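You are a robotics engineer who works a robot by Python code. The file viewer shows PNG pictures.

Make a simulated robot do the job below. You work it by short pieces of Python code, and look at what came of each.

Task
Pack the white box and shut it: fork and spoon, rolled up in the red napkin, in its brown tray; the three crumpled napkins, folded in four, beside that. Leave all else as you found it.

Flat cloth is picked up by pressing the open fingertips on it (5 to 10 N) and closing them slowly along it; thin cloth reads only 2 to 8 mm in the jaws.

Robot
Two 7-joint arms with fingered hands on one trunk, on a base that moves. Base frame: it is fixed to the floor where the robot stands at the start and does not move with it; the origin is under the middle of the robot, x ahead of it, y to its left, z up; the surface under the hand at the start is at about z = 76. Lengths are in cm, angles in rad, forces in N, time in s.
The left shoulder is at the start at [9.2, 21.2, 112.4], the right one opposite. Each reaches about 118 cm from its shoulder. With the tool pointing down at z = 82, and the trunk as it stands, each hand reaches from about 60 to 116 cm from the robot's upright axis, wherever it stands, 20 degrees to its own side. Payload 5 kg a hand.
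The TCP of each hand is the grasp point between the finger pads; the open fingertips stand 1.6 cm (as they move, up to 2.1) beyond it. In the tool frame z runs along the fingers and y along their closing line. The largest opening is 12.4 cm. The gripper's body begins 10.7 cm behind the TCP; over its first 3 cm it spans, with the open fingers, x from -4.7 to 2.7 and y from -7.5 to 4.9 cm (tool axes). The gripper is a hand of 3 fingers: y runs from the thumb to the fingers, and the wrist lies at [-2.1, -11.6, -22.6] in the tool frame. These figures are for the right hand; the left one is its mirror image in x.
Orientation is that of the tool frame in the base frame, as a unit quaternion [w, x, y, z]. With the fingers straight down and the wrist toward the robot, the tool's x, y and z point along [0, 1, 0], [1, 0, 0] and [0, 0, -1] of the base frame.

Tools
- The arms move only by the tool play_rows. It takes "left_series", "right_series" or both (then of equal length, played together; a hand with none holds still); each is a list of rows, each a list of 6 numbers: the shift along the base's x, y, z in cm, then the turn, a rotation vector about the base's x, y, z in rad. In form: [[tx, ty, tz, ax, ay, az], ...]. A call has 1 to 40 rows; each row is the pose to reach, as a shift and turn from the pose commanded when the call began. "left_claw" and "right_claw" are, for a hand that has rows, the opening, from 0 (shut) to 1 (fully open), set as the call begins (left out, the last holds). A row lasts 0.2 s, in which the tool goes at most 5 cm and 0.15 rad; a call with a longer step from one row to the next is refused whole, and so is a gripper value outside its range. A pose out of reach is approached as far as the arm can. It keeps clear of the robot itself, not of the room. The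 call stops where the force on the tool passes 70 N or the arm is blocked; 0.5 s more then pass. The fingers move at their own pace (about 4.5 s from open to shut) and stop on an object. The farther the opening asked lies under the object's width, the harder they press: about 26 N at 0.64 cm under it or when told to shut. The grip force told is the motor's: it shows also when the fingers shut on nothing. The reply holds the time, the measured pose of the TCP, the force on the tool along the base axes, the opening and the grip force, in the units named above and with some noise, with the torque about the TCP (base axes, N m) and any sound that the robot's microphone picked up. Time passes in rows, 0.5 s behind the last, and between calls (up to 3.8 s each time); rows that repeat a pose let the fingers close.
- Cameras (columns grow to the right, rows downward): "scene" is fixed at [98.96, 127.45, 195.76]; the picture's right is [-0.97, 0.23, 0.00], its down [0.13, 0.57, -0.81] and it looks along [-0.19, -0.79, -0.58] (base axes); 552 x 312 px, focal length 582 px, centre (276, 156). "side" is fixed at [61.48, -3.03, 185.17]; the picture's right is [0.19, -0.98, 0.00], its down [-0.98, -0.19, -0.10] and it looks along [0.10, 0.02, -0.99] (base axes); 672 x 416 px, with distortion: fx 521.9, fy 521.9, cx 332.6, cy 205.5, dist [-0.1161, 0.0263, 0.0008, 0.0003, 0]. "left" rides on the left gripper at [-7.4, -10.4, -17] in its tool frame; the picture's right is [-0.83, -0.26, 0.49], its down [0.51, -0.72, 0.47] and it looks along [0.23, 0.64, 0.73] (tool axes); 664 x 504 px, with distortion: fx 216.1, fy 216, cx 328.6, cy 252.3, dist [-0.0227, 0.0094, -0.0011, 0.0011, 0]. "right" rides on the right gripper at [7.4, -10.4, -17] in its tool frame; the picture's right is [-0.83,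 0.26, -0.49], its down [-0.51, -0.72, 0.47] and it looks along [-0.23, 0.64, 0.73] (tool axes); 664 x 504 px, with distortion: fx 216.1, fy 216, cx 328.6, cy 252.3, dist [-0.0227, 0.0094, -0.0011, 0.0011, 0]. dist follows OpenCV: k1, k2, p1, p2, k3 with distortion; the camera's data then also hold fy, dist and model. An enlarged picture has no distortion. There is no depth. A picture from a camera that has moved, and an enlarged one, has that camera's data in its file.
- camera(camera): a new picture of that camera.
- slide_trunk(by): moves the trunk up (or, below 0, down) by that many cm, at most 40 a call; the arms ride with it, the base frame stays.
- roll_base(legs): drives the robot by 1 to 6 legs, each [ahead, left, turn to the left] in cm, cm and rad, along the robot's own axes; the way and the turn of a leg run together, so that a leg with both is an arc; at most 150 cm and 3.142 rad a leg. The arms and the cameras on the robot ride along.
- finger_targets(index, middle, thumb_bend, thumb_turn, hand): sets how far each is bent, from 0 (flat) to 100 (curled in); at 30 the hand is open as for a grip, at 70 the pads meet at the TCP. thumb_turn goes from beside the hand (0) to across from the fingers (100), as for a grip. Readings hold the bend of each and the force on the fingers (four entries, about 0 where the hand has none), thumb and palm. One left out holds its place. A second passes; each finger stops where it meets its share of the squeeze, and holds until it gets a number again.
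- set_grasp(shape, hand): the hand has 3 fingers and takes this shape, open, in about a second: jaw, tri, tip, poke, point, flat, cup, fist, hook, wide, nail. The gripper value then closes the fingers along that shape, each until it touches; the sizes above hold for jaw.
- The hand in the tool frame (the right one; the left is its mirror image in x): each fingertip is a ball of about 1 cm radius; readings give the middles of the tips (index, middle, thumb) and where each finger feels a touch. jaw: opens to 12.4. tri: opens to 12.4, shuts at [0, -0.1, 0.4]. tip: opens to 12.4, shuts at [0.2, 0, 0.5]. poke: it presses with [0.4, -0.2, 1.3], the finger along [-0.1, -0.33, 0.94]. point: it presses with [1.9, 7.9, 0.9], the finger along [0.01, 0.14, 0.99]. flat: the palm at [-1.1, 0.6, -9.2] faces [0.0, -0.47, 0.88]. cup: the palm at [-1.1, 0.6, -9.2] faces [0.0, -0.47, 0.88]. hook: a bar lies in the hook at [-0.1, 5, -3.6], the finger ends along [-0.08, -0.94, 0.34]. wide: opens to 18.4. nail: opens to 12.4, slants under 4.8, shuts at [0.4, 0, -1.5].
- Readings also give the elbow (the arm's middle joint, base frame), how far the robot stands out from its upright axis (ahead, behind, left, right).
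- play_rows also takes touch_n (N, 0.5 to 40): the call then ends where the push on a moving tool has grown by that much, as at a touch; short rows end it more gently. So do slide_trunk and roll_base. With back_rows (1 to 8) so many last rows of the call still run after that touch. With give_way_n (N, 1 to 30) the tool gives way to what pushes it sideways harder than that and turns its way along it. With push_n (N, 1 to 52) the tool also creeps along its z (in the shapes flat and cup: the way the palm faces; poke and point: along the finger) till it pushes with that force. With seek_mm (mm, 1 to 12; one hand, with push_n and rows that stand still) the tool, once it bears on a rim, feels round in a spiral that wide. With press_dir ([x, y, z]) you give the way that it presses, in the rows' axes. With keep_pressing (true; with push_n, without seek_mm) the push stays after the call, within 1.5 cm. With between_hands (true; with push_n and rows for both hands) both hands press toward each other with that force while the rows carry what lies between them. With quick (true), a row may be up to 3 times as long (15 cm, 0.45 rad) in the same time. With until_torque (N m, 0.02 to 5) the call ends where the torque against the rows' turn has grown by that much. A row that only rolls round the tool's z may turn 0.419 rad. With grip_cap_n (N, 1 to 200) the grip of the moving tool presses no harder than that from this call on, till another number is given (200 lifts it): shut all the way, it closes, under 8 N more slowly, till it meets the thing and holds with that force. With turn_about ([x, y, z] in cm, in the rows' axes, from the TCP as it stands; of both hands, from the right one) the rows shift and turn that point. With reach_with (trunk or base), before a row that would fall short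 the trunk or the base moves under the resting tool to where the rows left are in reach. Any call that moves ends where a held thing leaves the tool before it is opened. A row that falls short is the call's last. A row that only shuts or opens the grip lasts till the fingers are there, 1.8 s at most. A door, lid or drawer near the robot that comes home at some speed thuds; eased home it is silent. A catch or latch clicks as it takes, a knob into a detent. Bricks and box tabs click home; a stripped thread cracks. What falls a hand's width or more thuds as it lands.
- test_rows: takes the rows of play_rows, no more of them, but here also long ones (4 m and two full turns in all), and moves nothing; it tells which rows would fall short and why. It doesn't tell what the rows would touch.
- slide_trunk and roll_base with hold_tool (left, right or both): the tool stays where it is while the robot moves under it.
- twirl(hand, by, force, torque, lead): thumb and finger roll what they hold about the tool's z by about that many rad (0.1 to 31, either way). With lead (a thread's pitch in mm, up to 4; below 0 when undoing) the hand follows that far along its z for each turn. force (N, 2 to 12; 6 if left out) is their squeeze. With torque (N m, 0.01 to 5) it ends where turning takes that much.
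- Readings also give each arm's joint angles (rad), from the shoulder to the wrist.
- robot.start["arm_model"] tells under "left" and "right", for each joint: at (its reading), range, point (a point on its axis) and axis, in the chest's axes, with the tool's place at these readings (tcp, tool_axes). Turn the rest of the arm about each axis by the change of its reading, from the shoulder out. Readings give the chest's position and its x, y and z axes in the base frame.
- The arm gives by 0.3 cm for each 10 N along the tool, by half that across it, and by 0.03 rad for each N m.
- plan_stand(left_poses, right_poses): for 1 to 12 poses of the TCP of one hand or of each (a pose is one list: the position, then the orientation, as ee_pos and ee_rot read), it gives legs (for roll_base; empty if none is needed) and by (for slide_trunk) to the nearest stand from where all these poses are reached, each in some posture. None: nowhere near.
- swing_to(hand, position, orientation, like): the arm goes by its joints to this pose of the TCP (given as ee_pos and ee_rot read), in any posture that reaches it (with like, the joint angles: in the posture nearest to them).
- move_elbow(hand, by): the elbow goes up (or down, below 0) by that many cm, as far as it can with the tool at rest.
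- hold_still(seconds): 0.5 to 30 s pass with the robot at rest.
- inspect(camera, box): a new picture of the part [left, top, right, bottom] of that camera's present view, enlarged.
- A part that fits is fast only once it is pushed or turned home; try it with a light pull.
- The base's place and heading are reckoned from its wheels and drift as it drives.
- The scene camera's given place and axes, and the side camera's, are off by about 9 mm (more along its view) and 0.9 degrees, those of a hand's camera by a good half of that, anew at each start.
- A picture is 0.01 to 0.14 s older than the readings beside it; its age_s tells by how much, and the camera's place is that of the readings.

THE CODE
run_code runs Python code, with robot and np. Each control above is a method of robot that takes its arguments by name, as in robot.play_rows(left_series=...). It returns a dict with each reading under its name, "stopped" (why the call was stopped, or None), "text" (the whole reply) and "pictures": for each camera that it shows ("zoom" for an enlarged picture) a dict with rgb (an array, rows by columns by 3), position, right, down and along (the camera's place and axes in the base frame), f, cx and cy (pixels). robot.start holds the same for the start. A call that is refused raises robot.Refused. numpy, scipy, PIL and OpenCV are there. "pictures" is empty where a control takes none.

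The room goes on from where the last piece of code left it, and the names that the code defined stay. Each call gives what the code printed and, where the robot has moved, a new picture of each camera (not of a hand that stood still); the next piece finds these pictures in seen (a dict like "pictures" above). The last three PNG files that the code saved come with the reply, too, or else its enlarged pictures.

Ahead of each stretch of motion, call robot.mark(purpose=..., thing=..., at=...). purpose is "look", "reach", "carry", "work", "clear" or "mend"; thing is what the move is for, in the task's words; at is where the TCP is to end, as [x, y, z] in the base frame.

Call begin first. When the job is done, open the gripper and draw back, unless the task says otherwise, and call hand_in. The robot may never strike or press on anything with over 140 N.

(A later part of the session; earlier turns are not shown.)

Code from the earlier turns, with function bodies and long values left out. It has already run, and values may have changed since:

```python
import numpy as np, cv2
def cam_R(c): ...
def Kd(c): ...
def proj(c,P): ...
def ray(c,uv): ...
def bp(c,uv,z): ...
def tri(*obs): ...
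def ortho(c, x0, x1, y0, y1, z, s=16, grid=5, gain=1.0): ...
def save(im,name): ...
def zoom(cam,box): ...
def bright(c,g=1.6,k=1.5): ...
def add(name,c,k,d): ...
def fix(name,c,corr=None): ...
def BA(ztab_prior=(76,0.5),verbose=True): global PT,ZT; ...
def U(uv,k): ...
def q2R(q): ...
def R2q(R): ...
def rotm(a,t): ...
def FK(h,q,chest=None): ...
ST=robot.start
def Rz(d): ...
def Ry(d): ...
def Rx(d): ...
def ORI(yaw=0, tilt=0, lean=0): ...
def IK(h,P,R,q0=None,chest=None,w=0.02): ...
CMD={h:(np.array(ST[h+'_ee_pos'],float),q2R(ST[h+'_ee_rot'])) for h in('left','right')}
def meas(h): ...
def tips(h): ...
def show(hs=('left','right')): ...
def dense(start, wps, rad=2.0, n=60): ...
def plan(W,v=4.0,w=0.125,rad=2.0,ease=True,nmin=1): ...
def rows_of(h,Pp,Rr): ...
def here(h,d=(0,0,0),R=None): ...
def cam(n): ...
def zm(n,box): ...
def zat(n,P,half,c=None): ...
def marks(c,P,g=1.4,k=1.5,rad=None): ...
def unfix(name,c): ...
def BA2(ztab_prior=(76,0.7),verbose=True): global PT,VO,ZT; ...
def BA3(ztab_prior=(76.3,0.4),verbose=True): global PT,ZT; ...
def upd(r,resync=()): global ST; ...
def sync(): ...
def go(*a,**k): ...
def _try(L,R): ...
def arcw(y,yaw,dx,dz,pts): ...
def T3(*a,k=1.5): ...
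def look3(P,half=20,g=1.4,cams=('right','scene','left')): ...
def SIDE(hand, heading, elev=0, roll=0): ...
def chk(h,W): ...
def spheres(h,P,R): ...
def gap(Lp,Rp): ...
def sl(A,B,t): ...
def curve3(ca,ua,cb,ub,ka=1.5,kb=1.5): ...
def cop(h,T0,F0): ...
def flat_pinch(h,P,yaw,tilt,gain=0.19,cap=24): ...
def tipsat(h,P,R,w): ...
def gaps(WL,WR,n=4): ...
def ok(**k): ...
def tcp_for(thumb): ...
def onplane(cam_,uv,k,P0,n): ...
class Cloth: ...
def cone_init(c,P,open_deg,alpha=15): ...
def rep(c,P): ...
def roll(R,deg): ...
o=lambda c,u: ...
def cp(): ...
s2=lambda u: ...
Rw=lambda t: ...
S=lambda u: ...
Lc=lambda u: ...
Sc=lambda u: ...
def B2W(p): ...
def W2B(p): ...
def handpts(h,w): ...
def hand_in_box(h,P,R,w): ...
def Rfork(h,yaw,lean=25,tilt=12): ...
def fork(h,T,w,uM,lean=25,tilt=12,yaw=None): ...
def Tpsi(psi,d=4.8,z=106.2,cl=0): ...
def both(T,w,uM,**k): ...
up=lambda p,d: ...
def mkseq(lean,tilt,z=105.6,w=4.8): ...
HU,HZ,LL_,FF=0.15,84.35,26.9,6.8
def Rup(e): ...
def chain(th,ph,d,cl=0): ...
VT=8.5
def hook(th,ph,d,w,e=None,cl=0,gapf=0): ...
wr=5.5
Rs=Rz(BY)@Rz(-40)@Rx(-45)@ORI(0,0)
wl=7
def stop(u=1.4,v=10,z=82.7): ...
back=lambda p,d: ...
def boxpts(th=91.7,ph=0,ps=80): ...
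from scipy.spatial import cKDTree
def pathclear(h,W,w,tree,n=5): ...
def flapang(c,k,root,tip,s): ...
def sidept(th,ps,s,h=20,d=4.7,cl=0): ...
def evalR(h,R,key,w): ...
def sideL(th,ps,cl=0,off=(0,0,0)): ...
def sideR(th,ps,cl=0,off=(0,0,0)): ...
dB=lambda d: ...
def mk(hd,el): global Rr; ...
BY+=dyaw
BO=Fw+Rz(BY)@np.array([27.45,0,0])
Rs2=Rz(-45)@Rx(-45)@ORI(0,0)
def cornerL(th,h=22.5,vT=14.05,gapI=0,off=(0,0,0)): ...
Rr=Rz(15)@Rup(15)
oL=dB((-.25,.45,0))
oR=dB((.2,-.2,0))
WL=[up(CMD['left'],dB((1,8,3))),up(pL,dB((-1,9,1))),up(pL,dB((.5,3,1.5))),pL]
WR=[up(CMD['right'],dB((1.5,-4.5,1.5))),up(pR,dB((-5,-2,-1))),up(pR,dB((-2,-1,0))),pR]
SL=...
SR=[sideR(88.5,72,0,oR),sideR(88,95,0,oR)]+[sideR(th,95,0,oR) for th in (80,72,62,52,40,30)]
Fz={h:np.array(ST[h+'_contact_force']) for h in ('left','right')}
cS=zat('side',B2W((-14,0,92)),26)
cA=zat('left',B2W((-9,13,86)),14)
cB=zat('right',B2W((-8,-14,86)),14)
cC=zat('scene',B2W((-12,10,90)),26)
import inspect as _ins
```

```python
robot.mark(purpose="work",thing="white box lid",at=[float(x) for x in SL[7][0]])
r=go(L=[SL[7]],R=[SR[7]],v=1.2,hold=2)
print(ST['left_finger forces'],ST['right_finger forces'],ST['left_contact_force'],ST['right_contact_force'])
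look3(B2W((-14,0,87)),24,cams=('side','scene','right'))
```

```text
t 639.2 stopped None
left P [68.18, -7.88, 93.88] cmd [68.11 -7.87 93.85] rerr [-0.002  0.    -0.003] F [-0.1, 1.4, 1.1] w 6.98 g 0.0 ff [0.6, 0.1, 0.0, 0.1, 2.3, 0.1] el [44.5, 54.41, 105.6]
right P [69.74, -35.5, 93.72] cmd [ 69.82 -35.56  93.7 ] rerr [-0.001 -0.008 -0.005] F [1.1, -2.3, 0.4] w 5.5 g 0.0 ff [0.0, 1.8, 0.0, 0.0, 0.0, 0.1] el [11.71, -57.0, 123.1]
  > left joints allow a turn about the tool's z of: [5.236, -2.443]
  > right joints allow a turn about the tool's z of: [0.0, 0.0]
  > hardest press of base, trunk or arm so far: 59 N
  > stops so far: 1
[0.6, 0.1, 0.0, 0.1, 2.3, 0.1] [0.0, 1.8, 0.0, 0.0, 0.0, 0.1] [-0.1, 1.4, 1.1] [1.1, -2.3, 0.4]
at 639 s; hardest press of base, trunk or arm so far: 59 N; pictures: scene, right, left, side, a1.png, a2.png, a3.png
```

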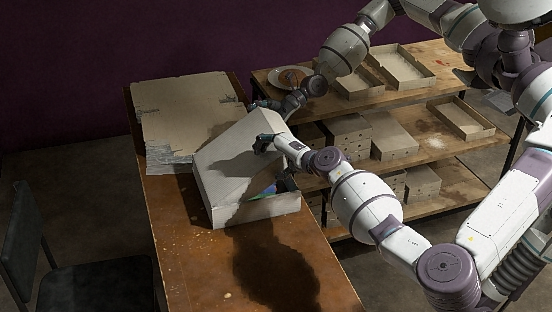

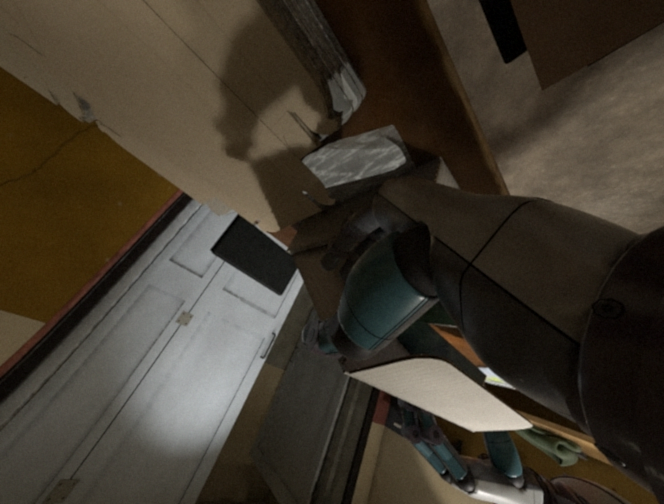

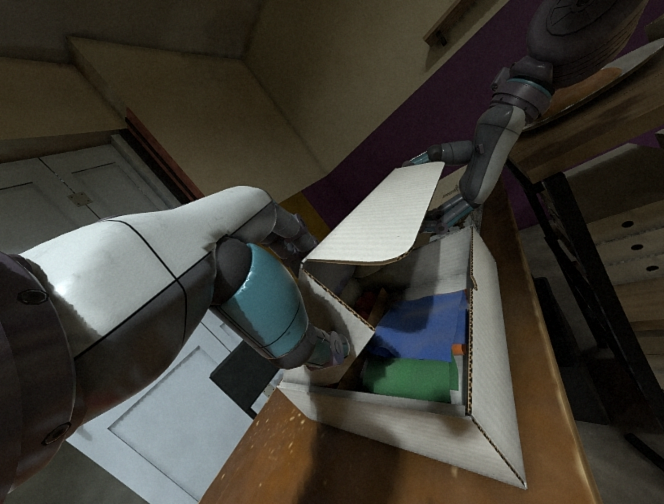

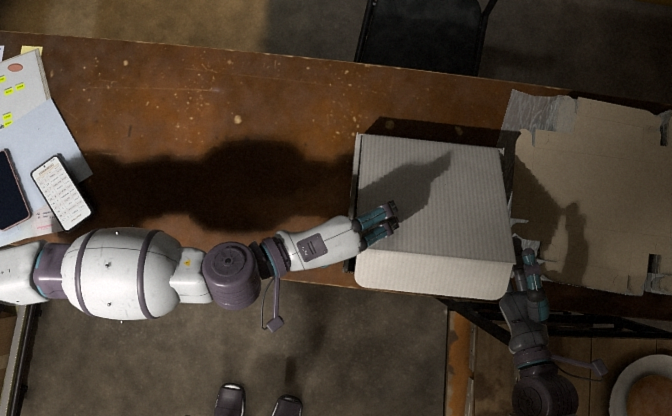

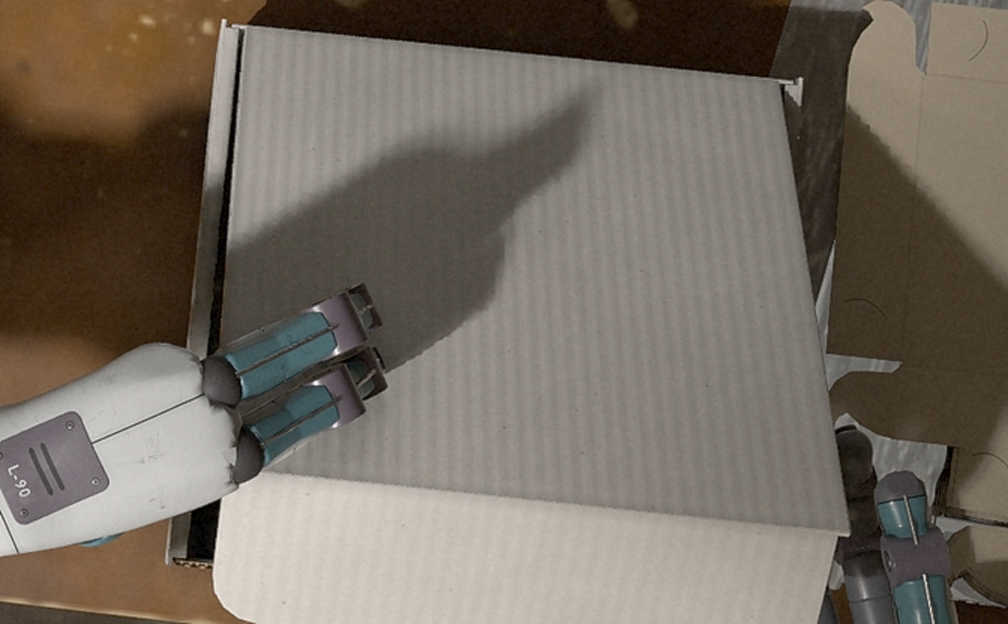

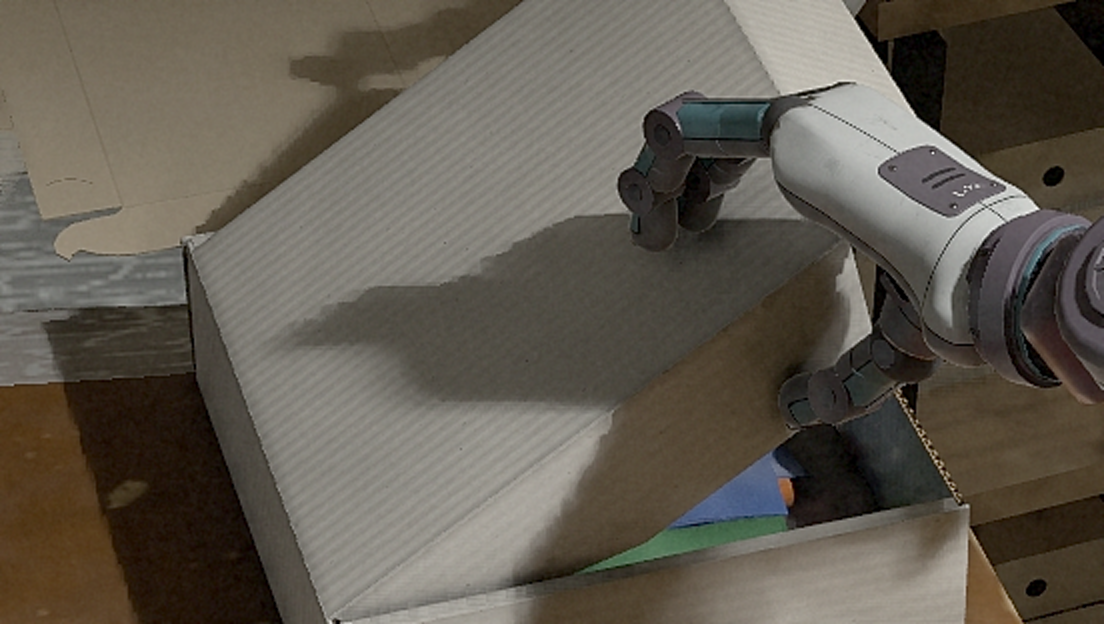

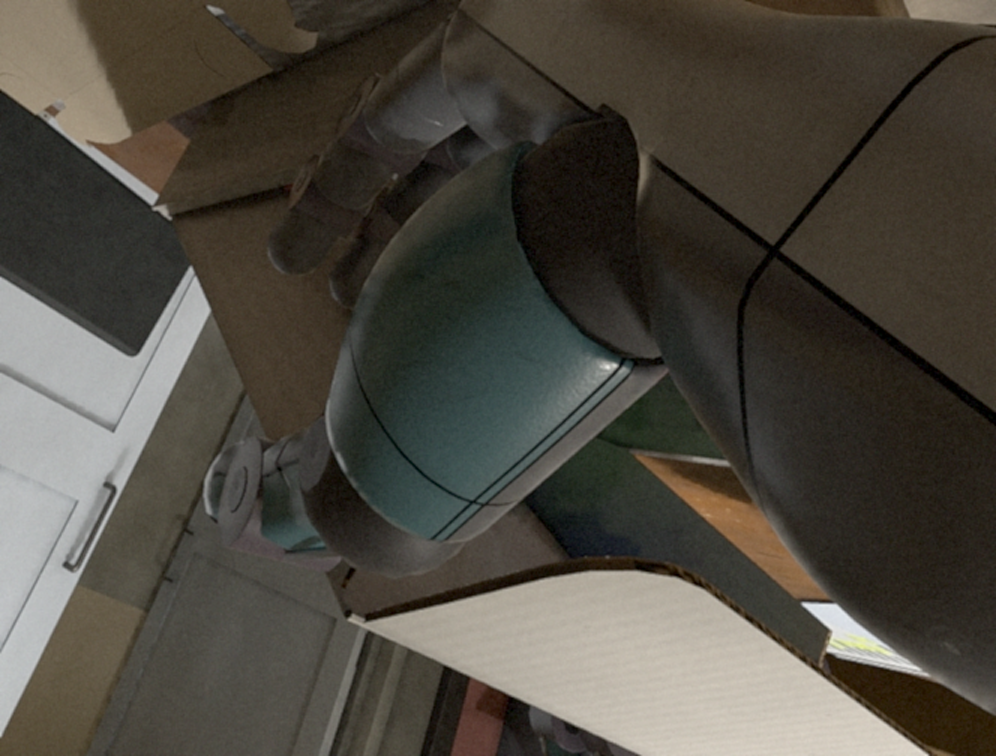

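```python
c=zm('right',[270,190,390,290]);save(bright(c,2.0,1.5),'a1.png')
c=zm('left',[270,170,540,420]);save(bright(c,1.6,1.5),'a2.png')
```

```text
at 639 s; hardest press of base, trunk or arm so far: 59 N; pictures: a1.png, a2.png
```

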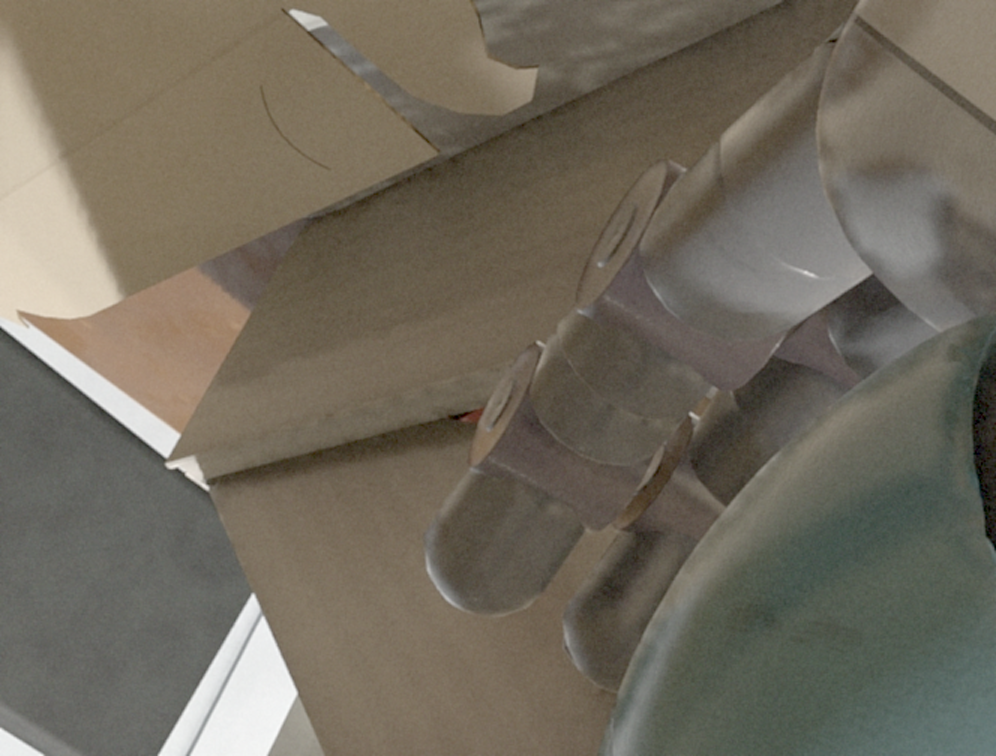

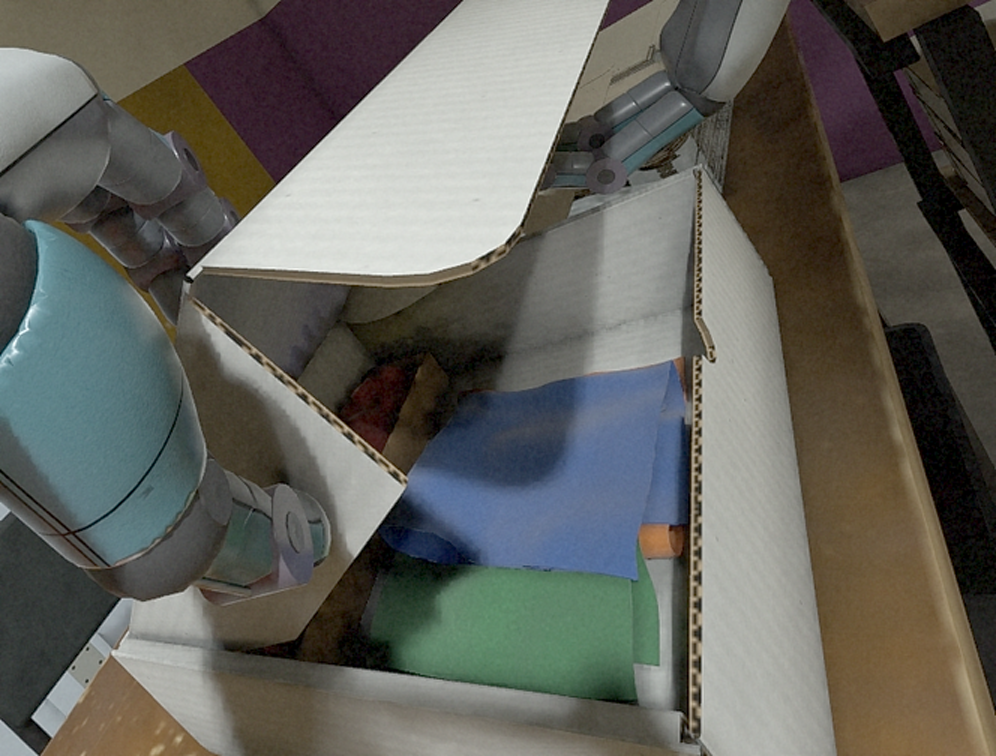

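```python
c=cam('side');cl_=cam('left');cs=cam('scene')
import cv2
def drawchain(c,th,ph,k=1):
    im=np.ascontiguousarray(bright(c,1.4,k)) if not isinstance(bright(c,1.4,k),dict) else None
    return im
T,C,E=chain(30,57,3.9);print(T,C,E)
tree=cKDTree(boxpts(30,57,90))
h0=hook(30,57,4.2,5.5,0,cl=0.9)[0];h1=hook(30,57,4.2,5.5,0,cl=0.0)[0]
print(W2B(CMD['right'][0]),W2B(h0[0]))
w1=(B2W((-22.5,-17.3,94.0)),Rr)
w2=(B2W((-29.5,-15.5,94.5)),Rz(8)@Rup(8))
w3=(B2W((-29.0,2,94.4)),Rup(0))
WR=[w1,w2,w3,h0,h1]
print(pathclear('right',WR,5.5,tree))
print(gaps([CMD['left']]*len(WR),WR,2))
ok(R=WR);chk('right',WR)
```

```text
[-27.15217769  97.07191468] [-23.14608336  97.8       ] [-29.20492773  94.7128646 ]
[-20.3524476  -16.1275995   93.69967119] [-28.2780711    8.5         93.98762341]
[(0.1, 'M'), (0.5, 'M'), (1.6, 'T'), (0.9, 'T'), (0.0, 'T')]
[(23.8, 28.4), (24.5, 29.1), (24.2, 28.8), (24.4, 29.0), (16.6, 20.9), (9.8, 13.7), (7.5, 11.4), (5.4, 9.6), (5.4, 9.4), (5.4, 9.2)]
10 rows: every row is in reach
right [ 67.8 -36.9  94. ] [ 1.62  1.57 -1.79  1.96 -1.35 -0.21 -0.44] 0.0 [[10.0, -57.0, 124.0], [44.0, -44.0, 99.0]]
right [ 60.7 -35.9  94.5] [ 1.28  1.7  -1.5   2.19 -0.47 -0.31 -1.26] 0.0 [[5.0, -57.0, 128.0], [37.0, -40.0, 103.0]]
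right [ 59.4 -18.4  94.4] [ 1.39  1.39 -1.54  2.47  0.07 -1.   -1.67] 0.0 [[17.0, -56.0, 119.0], [37.0, -19.0, 106.0]]
right [ 59.4 -11.9  94. ] [ 1.39  1.22 -1.54  2.49  0.06 -1.19 -1.66] 0.0 [[23.0, -53.0, 115.0], [37.0, -12.0, 106.0]]
right [ 59.8 -11.8  93.2] [ 1.38  1.21 -1.54  2.47  0.04 -1.18 -1.65] 0.0 [[23.0, -53.0, 114.0], [37.0, -12.0, 105.0]]
at 639 s; hardest press of base, trunk or arm so far: 59 N; pictures: scene, side
```

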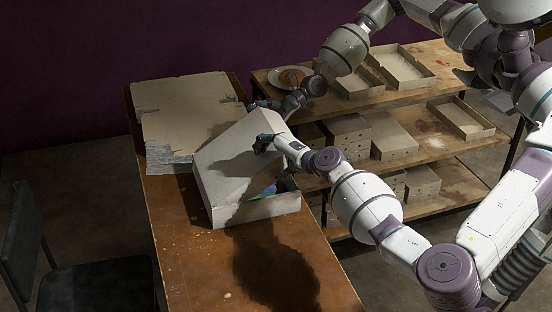

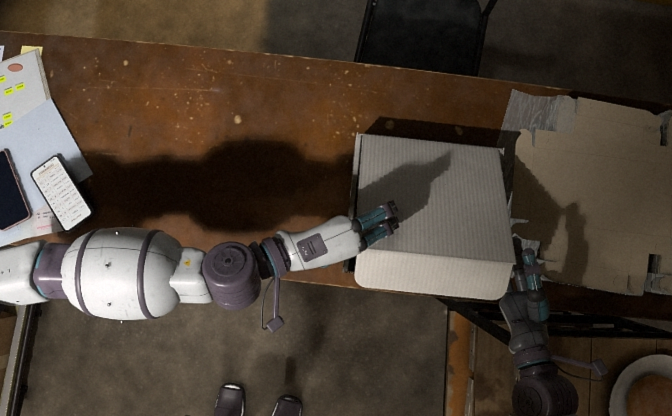

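```python
def mpts(th,ph):
    T,C,E=chain(th,ph,3.9)
    return np.array([B2W((p[0],v,p[1])) for p in (C,E) for v in (-13.3,-10,0,10,13.3)]+[B2W((-27.3,v,84.35)) for v in (-14.7,0,14.7)]+[B2W((HU,v,84.35)) for v in (-14.7,14.7)])
P=mpts(30,57)
for i,(n,h) in enumerate((('side',24),('scene',26),('left',20))):
    c=zat(n,B2W((-22,0,91)),h) if n!='left' else zm('left',[270,130,570,440])
    save(marks(c,P),'a%d.png'%(i+1))
```

```text
at 639 s; hardest press of base, trunk or arm so far: 59 N; pictures: a1.png, a2.png, a3.png
```

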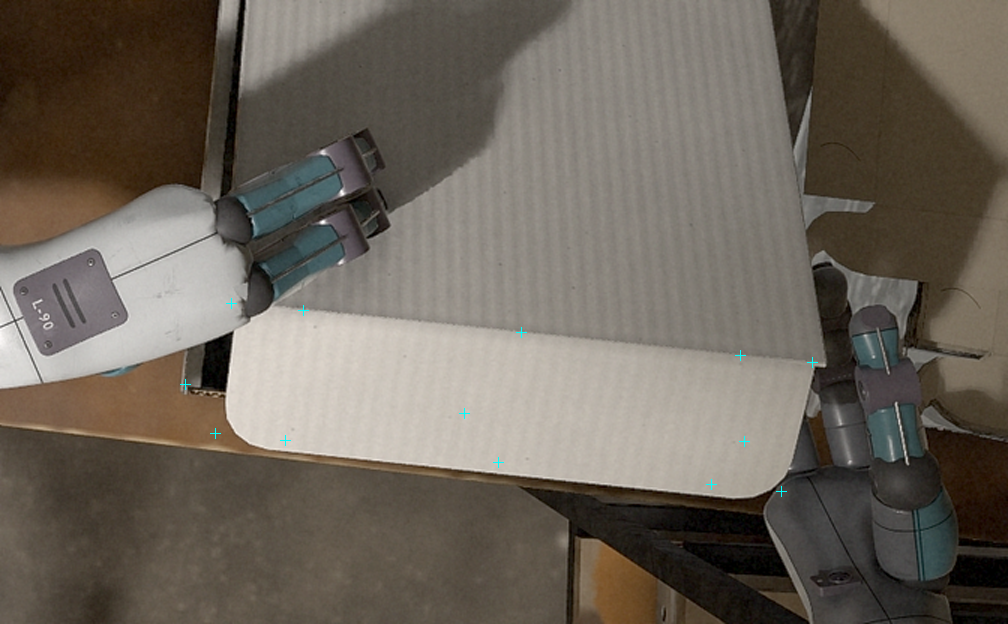

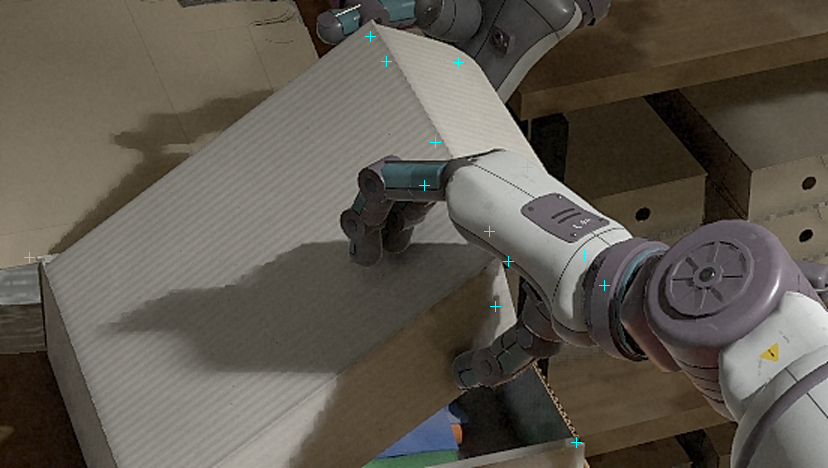

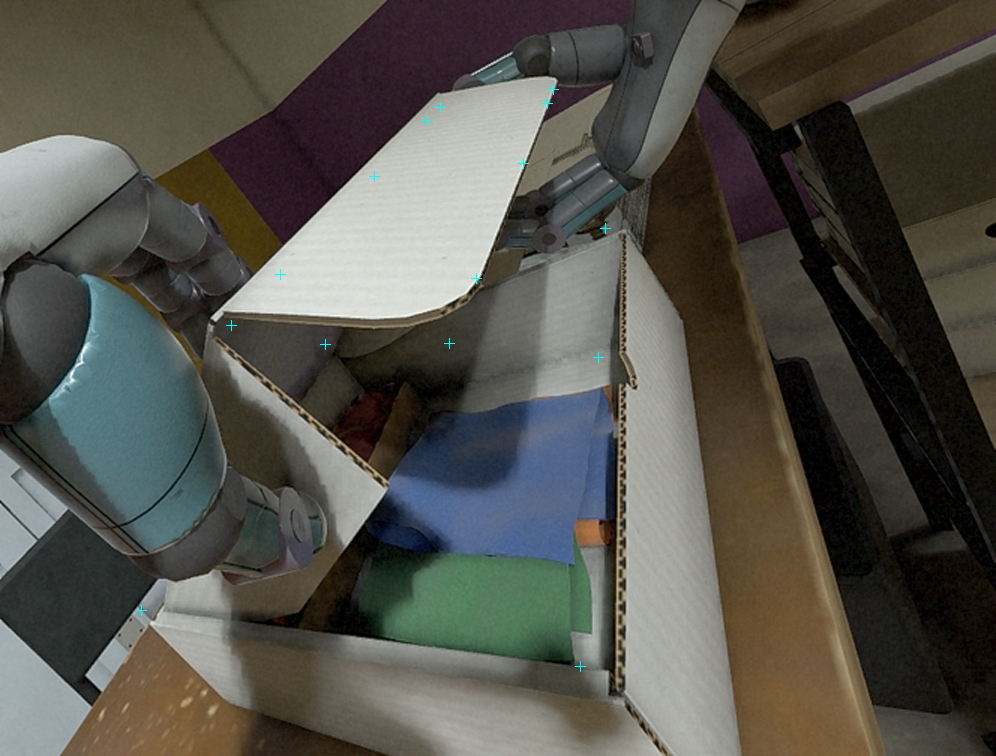

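```python
h0=hook(30,57,4.2,5.5,0,cl=1.7)[0];h1=hook(30,57,4.2,5.5,0,cl=0.0)[0]
w1=(B2W((-22.5,-17.6,94.3)),Rr)
w2=(B2W((-29.7,-16.2,95.3)),Rz(8)@Rup(8))
w3=(B2W((-29.2,2,95.2)),Rup(0))
WR=[w1,w2,w3,h0,h1]
print(pathclear('right',WR,5.5,cKDTree(boxpts(31,52,90))))
robot.mark(purpose="reach",thing="front flap of the white box",at=[float(x) for x in h1[0]])
r=go(R=WR,v=2.6,hold=1)
print(ST['left_finger forces'],ST['right_finger forces'],ST['left_contact_force'],ST['right_contact_force'])
look3(B2W((-20,3,89)),24,cams=('side','scene','left'))
```

```text
[(0.2, 'M'), (1.0, 'M'), (1.6, 'T'), (1.0, 'T'), (-0.7, 'T')]
t 643.0 stopped None
right P [59.7, -11.72, 93.14] cmd [ 59.83 -11.83  93.19] rerr [-0.002 -0.006 -0.004] F [-0.2, -0.8, 1.2] w 5.5 g 0.1 ff [0.0, 0.1, 0.1, 0.0, 1.3, 0.1] el [22.5, -52.79, 112.98]
  > right joints allow a turn about the tool's z of: [0.873, -1.571]
  > hardest press of base, trunk or arm so far: 59 N
  > stops so far: 1
[0.4, 0.1, 0.0, 0.1, 0.0, 0.0] [0.0, 0.1, 0.1, 0.0, 1.3, 0.1] [0.3, -0.6, 0.6] [-0.2, -0.8, 1.2]
at 643 s; hardest press of base, trunk or arm so far: 59 N; pictures: scene, right, side, a1.png, a2.png, a3.png
```

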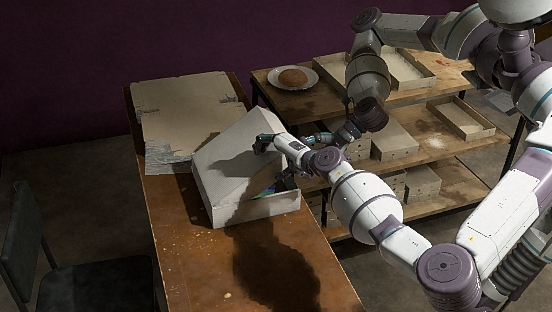

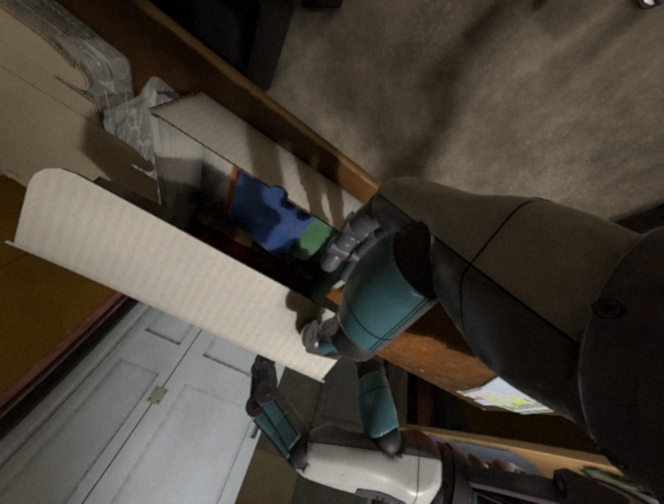

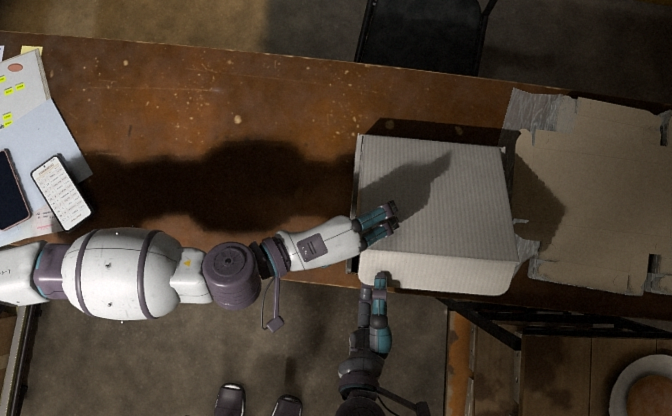

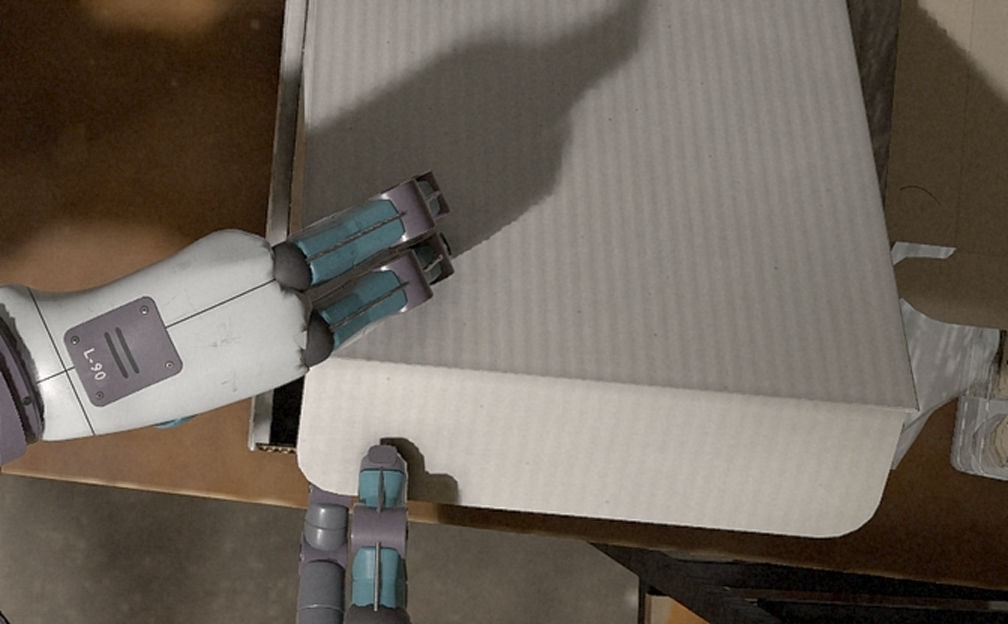

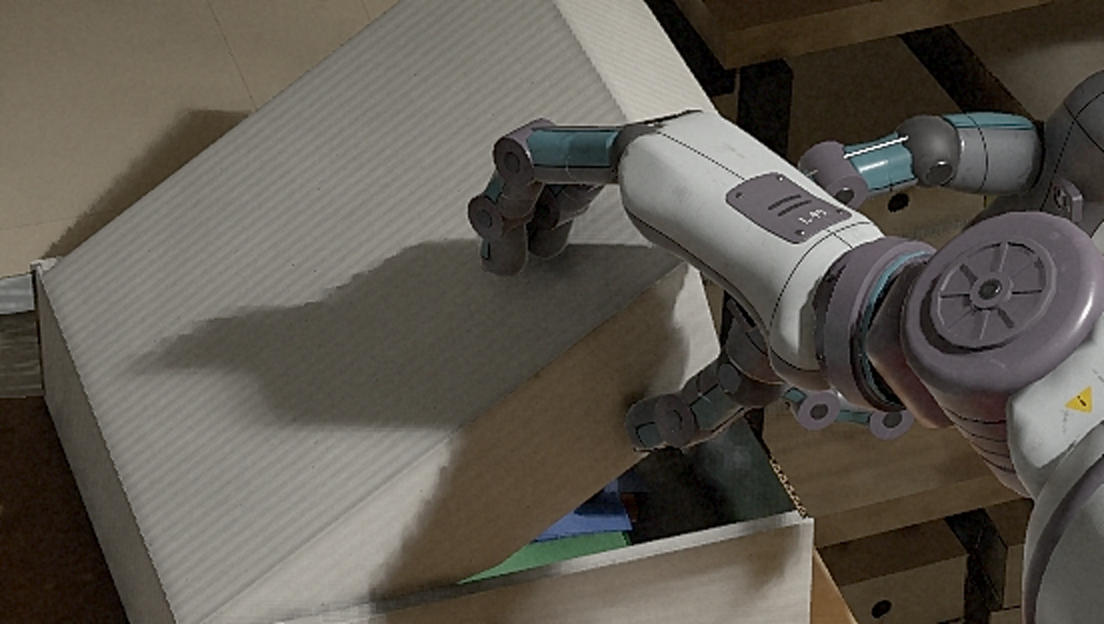

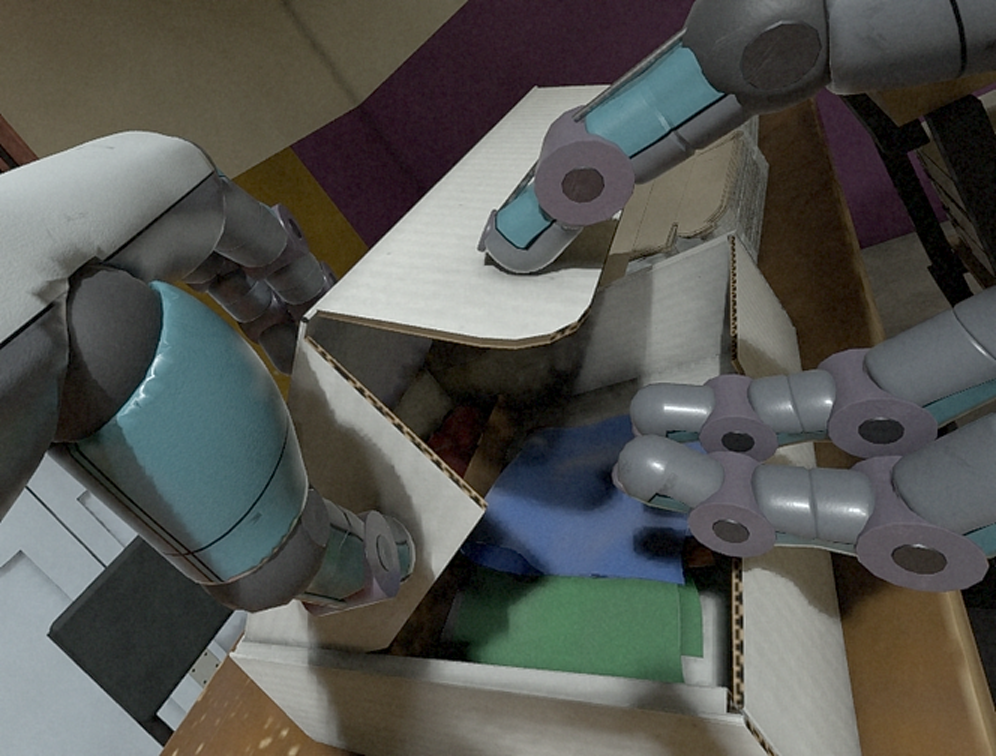

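```python
P=mpts(30,60)
c=zat('side',B2W((-14,0,84.35)),25);CS=c
save(marks(c,P),'a1.png')
c2=zat('side',B2W((0,14,84.35)),6);save(marks(c2,P),'a2.png');CS2=c2
c3=zm('right',[0,60,400,400]);save(marks(c3,P,1.7),'a3.png');CR3=c3
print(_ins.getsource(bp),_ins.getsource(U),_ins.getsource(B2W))
```

```text
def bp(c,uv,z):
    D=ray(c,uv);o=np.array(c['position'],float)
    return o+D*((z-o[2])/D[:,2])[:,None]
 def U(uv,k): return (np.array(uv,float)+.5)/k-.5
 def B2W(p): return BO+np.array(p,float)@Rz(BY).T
at 643 s; hardest press of base, trunk or arm so far: 59 N; pictures: a1.png, a2.png, a3.png
```

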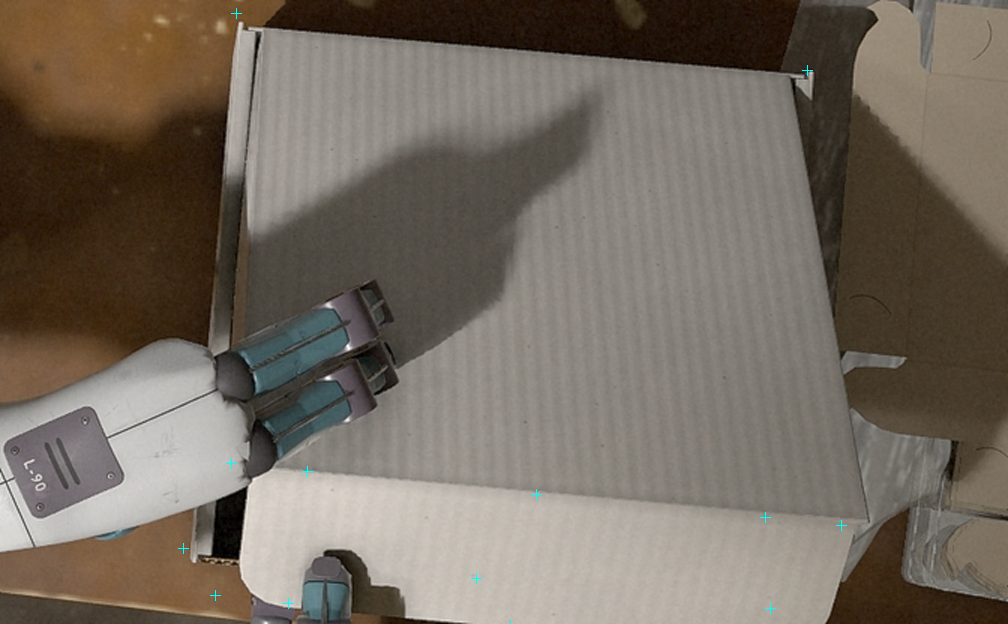

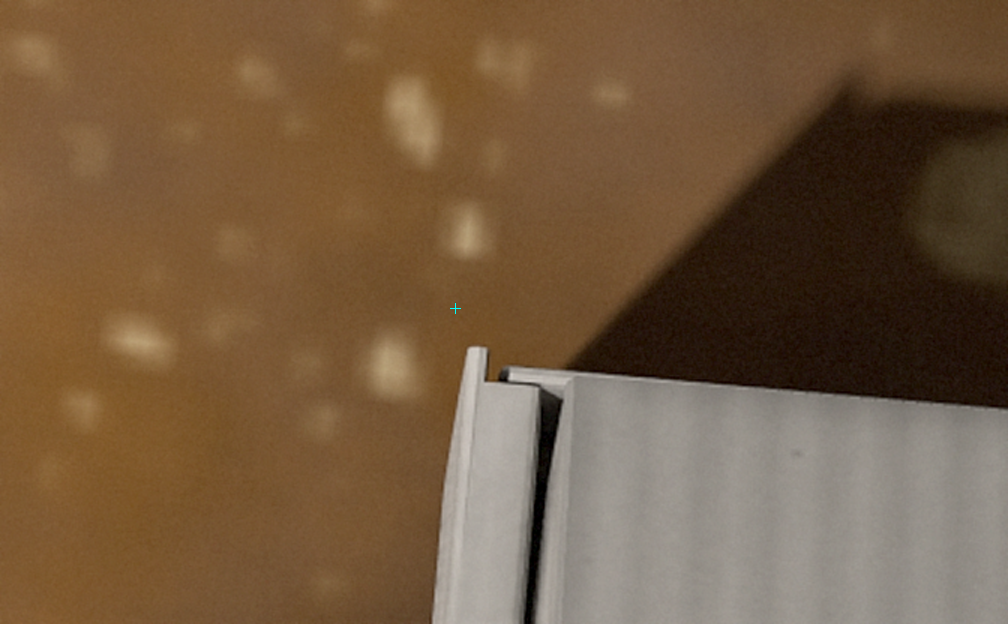

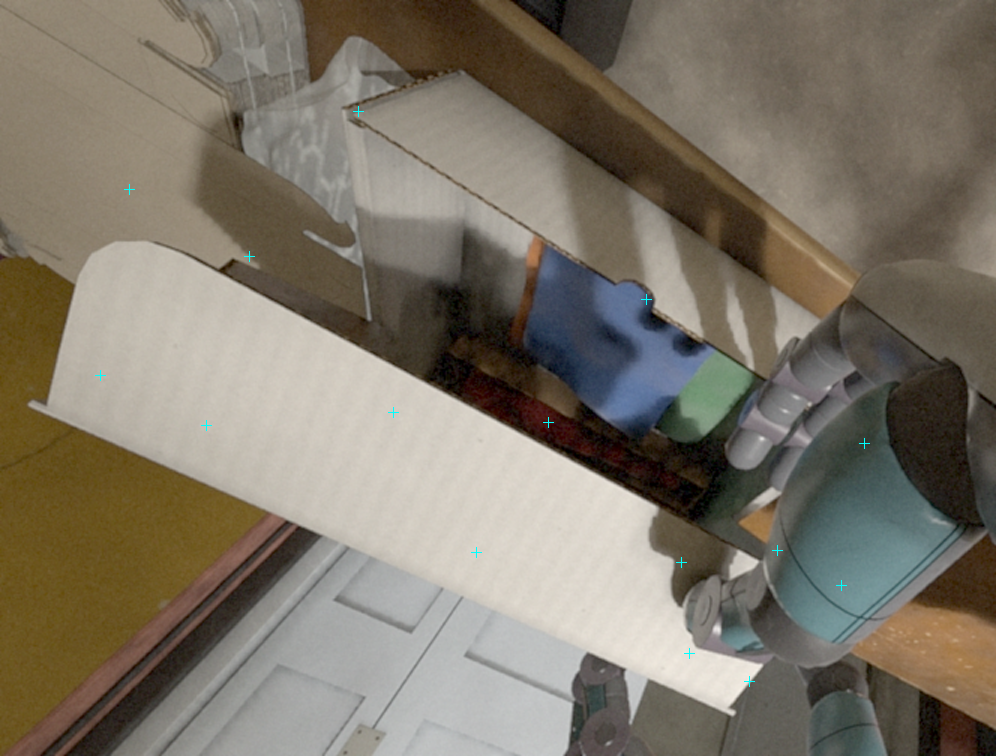

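```python
for nm,uv in (('BL',(240,23)),('BR',(812,73)),('FL',(193,561))):
    print(nm,W2B(bp(CS,U([uv],1.5),84.35)[0]).round(2))
print('FR right cam',W2B(bp(CR3,U([(345,108)],1.5),84.35)[0]).round(2), 'wall pts',[W2B(bp(CR3,U([p],1.5),84.35)[0]).round(2) for p in ((362,122),(540,237),(700,338))])
def t2(c1,u1,c2,u2):
    o1=np.array(c1['position'],float);o2=np.array(c2['position'],float);d1=ray(c1,U([u1],1.5))[0];d2=ray(c2,U([u2],1.5))[0]
    s=np.linalg.lstsq(np.c_[d1,-d2],o2-o1,rcond=None)[0];a=o1+s[0]*d1;b=o2+s[1]*d2
    return W2B((a+b)/2).round(2),round(np.linalg.norm(a-b),2)
print('lid corner R',t2(CS,(865,522),CR3,(30,403)))
# intersect rays with lid-edge cylinder
def oncyl(c,uv,rad=LL_):
    o=W2B(np.array(c['position'],float));d=ray(c,U([uv],1.5))[0]@Rz(BY)
    ts=np.linspace(2,130,6000);p=o+ts[:,None]*d;f=np.hypot(p[:,0]-HU,p[:,2]-HZ)-rad
    i=np.where(f[:-1]*f[1:]<0)[0][0];p=p[i];return p.round(2),round(np.degrees(np.arctan2(p[2]-HZ,HU-p[0])),1)
for uv in ((30,403),(300,525),(560,638),(733,714)): print(oncyl(CR3,uv,LL_+.15))
print(tips('right').round(2),[W2B(t).round(2) for t in tips('right')],[W2B(t).round(2) for t in tips('left')])
```

```text
BL [-0.35 14.44 84.35]
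BR [  0.   -14.98  84.35]
FL [-27.88  14.16  84.35]
FR right cam [-27.03 -15.32  84.35] wall pts [array([-26.88, -14.58,  84.35]), array([-26.93,  -5.85,  84.35]), array([-27.12,   3.4 ,  84.35])]
lid corner R (array([-22.96, -13.75,  99.39]), np.float64(0.01))
(array([-22.4 , -14.15,  99.29]), np.float64(33.5))
(array([-22.38,  -5.67,  99.33]), np.float64(33.6))
(array([-22.45,   4.65,  99.24]), np.float64(33.4))
(array([-22.48,  13.24,  99.18]), np.float64(33.3))
[[ 60.3  -12.45  89.39]
 [ 60.06 -10.11  89.44]
 [ 60.11 -11.68  97.05]] [array([-27.47,   7.83,  89.39]), array([-27.47,  10.19,  89.44]), array([-27.58,   8.62,  97.05])] [array([-18.1 ,   7.75,  96.12]), array([-16.1 ,   8.88,  96.35]), array([-20.64,  14.61,  90.79])]
at 643 s; hardest press of base, trunk or arm so far: 59 N; pictures: none, as the robot has not moved
```

```python
BO=BO+dB((-.25,-.28,0));BY=BY+.62;HU=-0.2;LL_=26.75
print(BO,BY)
print([oncyl(CR3,uv,LL_+.2) for uv in ((30,403),(300,525),(560,638),(733,714))])
def onflap(c,uv,th):
    T,C,E=chain(th,60,4)
    o=W2B(np.array(c['position'],float));d=ray(c,U([uv],1.5))[0]@Rz(BY)
    ts=np.linspace(2,130,12000);p=o+ts[:,None]*d;f=np.hypot(p[:,0]-C[0],p[:,2]-C[1])-FF
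    out=[]
    for i in np.where(f[:-1]*f[1:]<0)[0]:
        q=p[i];out.append((q.round(2).tolist(),round(th-np.degrees(np.arctan2(q[2]-C[1],C[0]-q[0])),1)))
    return out
for uv in ((220,268),(450,390),(650,497)): print(onflap(CR3,uv,33.7))
print([W2B(t).round(2) for t in tips('right')])
offL=dB((-.25,.45,0))
def stopL(u,v=10,z=82.7):
    p=stop(u,v,z);return p[0]+offL,p[1]
print({k:v[0].round(1).tolist() for k,v in hand_in_box('left',*stop(1.1,10.2),7).items()})
tree=cKDTree(boxpts(33.7,68,90))
l0=(CMD['left'][0]+dB((-1.0,2.5,2.5)),CMD['left'][1])
l1=(B2W((-10,19,96.5)),sl(CMD['left'][1],Rs,.6))
WL=[l0,l1,back(stopL(2.0,10.4),6),back(stopL(2.0,10.4),2.0),stopL(1.8,10.4),stopL(1.1,10.3)]
print(pathclear('left',WL,7,tree));print(gaps(WL,[CMD['right']]*len(WL),2));ok(L=WL);chk('left',WL)
```

```text
[ 88.20114513 -17.74644263   0.        ] 6.475600117923432
[(array([-22.6 , -13.4 ,  99.35]), np.float64(33.8)), (array([-22.56,  -5.02,  99.39]), np.float64(33.9)), (array([-22.61,   5.12,  99.32]), np.float64(33.7)), (array([-22.65,  13.49,  99.29]), np.float64(33.6))]
[([-27.28, -10.75, 94.4], np.float64(78.5)), ([-23.62, -13.62, 92.49], np.float64(113.8))]
[([-27.13, -3.09, 94.25], np.float64(80.3)), ([-23.88, -4.19, 92.54], np.float64(111.6))]
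[([-27.02, 5.28, 94.15], np.float64(81.5)), ([-24.03, 5.7, 92.58], np.float64(110.3))]
[array([-27.13,   8.41,  89.39]), array([-27.1 ,  10.77,  89.44]), array([-27.23,   9.2 ,  97.05])]
{'T': [-5.3, 16.5, 82.1], 'Tip': [-5.3, 18.5, 83.7], 'Tm': [-3.7, 20.6, 86.3], 'Tb': [-1.9, 22.8, 89.2], 'I': [1.1, 10.2, 82.7], 'Id': [2.3, 10.5, 83.7], 'Ip': [3.6, 11.7, 85.5], 'Im': [4.8, 15.0, 88.7], 'M': [2.2, 11.5, 81.0], 'Md': [4.0, 11.2, 81.9], 'Mp': [5.3, 12.2, 83.5], 'Mm': [6.2, 16.2, 86.8], 'P1': [5.7, 18.7, 88.8], 'P2': [3.8, 21.9, 89.7], 'P3': [2.3, 25.5, 91.4], 'W': [0.8, 34.7, 96.9], 'C': [-5.2, 25.8, 99.7]}
[(-0.7, 'I'), (1.6, 'I'), (3.5, 'M'), (1.4, 'I'), (0.2, 'I'), (-0.4, 'I')]
[(5.6, 9.4), (6.2, 10.0), (11.4, 15.1), (16.8, 20.4), (21.6, 25.2), (27.6, 31.1), (26.4, 30.3), (25.3, 29.6), (24.7, 29.2), (24.2, 28.9), (23.8, 28.6), (23.5, 28.2)]
13 rows: every row is in reach
left [66.8 -5.5 96.4] [ 1.54  0.6  -1.46  2.03  0.14 -0.56  0.98] 0.0 [[44.0, 57.0, 107.0], [54.0, 14.0, 107.0]]
left [76.1  0.  96.5] [ 1.56  0.57 -1.26  1.67  1.34 -0.61  0.38] 0.0 [[45.0, 56.0, 109.0], [71.0, 20.0, 111.0]]
left [87.9  0.1 86.7] [ 1.51  0.24 -1.08  0.9   1.81 -0.93 -0.07] 0.0 [[49.0, 42.0, 105.0], [88.0, 21.0, 101.0]]
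left [86.3 -2.3 83.9] [ 1.48  0.23 -1.1   0.92  1.79 -0.88 -0.07] 0.0 [[48.0, 41.0, 103.0], [86.0, 19.0, 98.0]]
left [85.3 -3.5 82.5] [ 1.46  0.22 -1.11  0.93  1.77 -0.85 -0.06] 0.0 [[48.0, 40.0, 103.0], [85.0, 17.0, 97.0]]
left [84.6 -3.7 82.5] [ 1.45  0.23 -1.11  0.97  1.76 -0.84 -0.03] 0.0 [[48.0, 41.0, 102.0], [85.0, 17.0, 97.0]]
at 643 s; hardest press of base, trunk or arm so far: 59 N; pictures: scene, side
```

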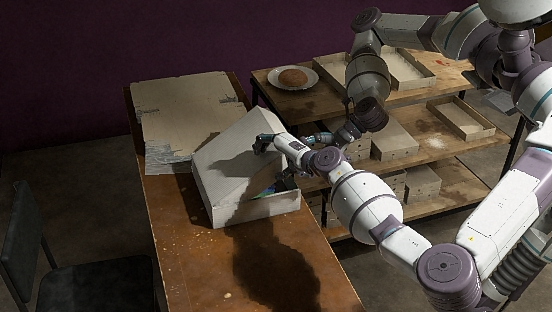

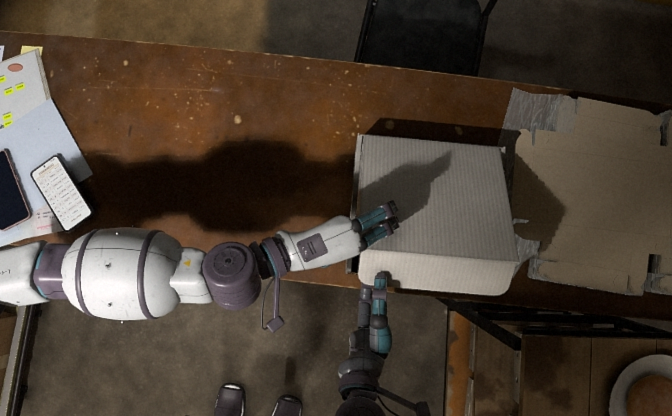

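```python
WL=[l0,l1,back(stopL(2.0,10.2),6),back(stopL(2.0,10.1),2.0),stopL(1.7,9.9),stopL(1.1,9.9)]
robot.mark(purpose="reach",thing="back corner of the white box (to steady it)",at=[float(x) for x in WL[-1][0]])
r=go(L=WL,v=2.8,hold=1)
print(ST['left_finger forces'],ST['right_finger forces'],ST['left_contact_force'],ST['right_contact_force'])
P=mpts(32.5,66)
c=zat('side',B2W((-14,3,84.35)),28);CS=c;save(marks(c,P),'a1.png')
c=zat('scene',B2W((-14,5,86)),27);save(marks(c,P,1.4,1.8),'a2.png')
c=zat('left',B2W((-6,12,85)),14);save(bright(c,1.5,1.4),'a3.png')
```

```text
t 646.7 stopped None
left P [84.6, -4.05, 82.52] cmd [84.68 -4.06 82.45] rerr [ 0.004  0.001 -0.006] F [1.5, -0.7, 0.2] w 7.01 g 0.0 ff [0.6, 0.1, 0.0, 0.0, 0.1, 0.1] el [54.31, 37.1, 121.89]
  > left joints allow a turn about the tool's z of: [0.698, -0.349]
  > hardest press of base, trunk or arm so far: 59 N
  > stops so far: 1
[0.6, 0.1, 0.0, 0.0, 0.1, 0.1] [0.0, 0.0, 0.0, 0.0, 0.4, 0.0] [1.5, -0.7, 0.2] [0.3, -0.3, 0.5]
at 647 s; hardest press of base, trunk or arm so far: 59 N; pictures: scene, right, left, side, a1.png, a2.png, a3.png
```

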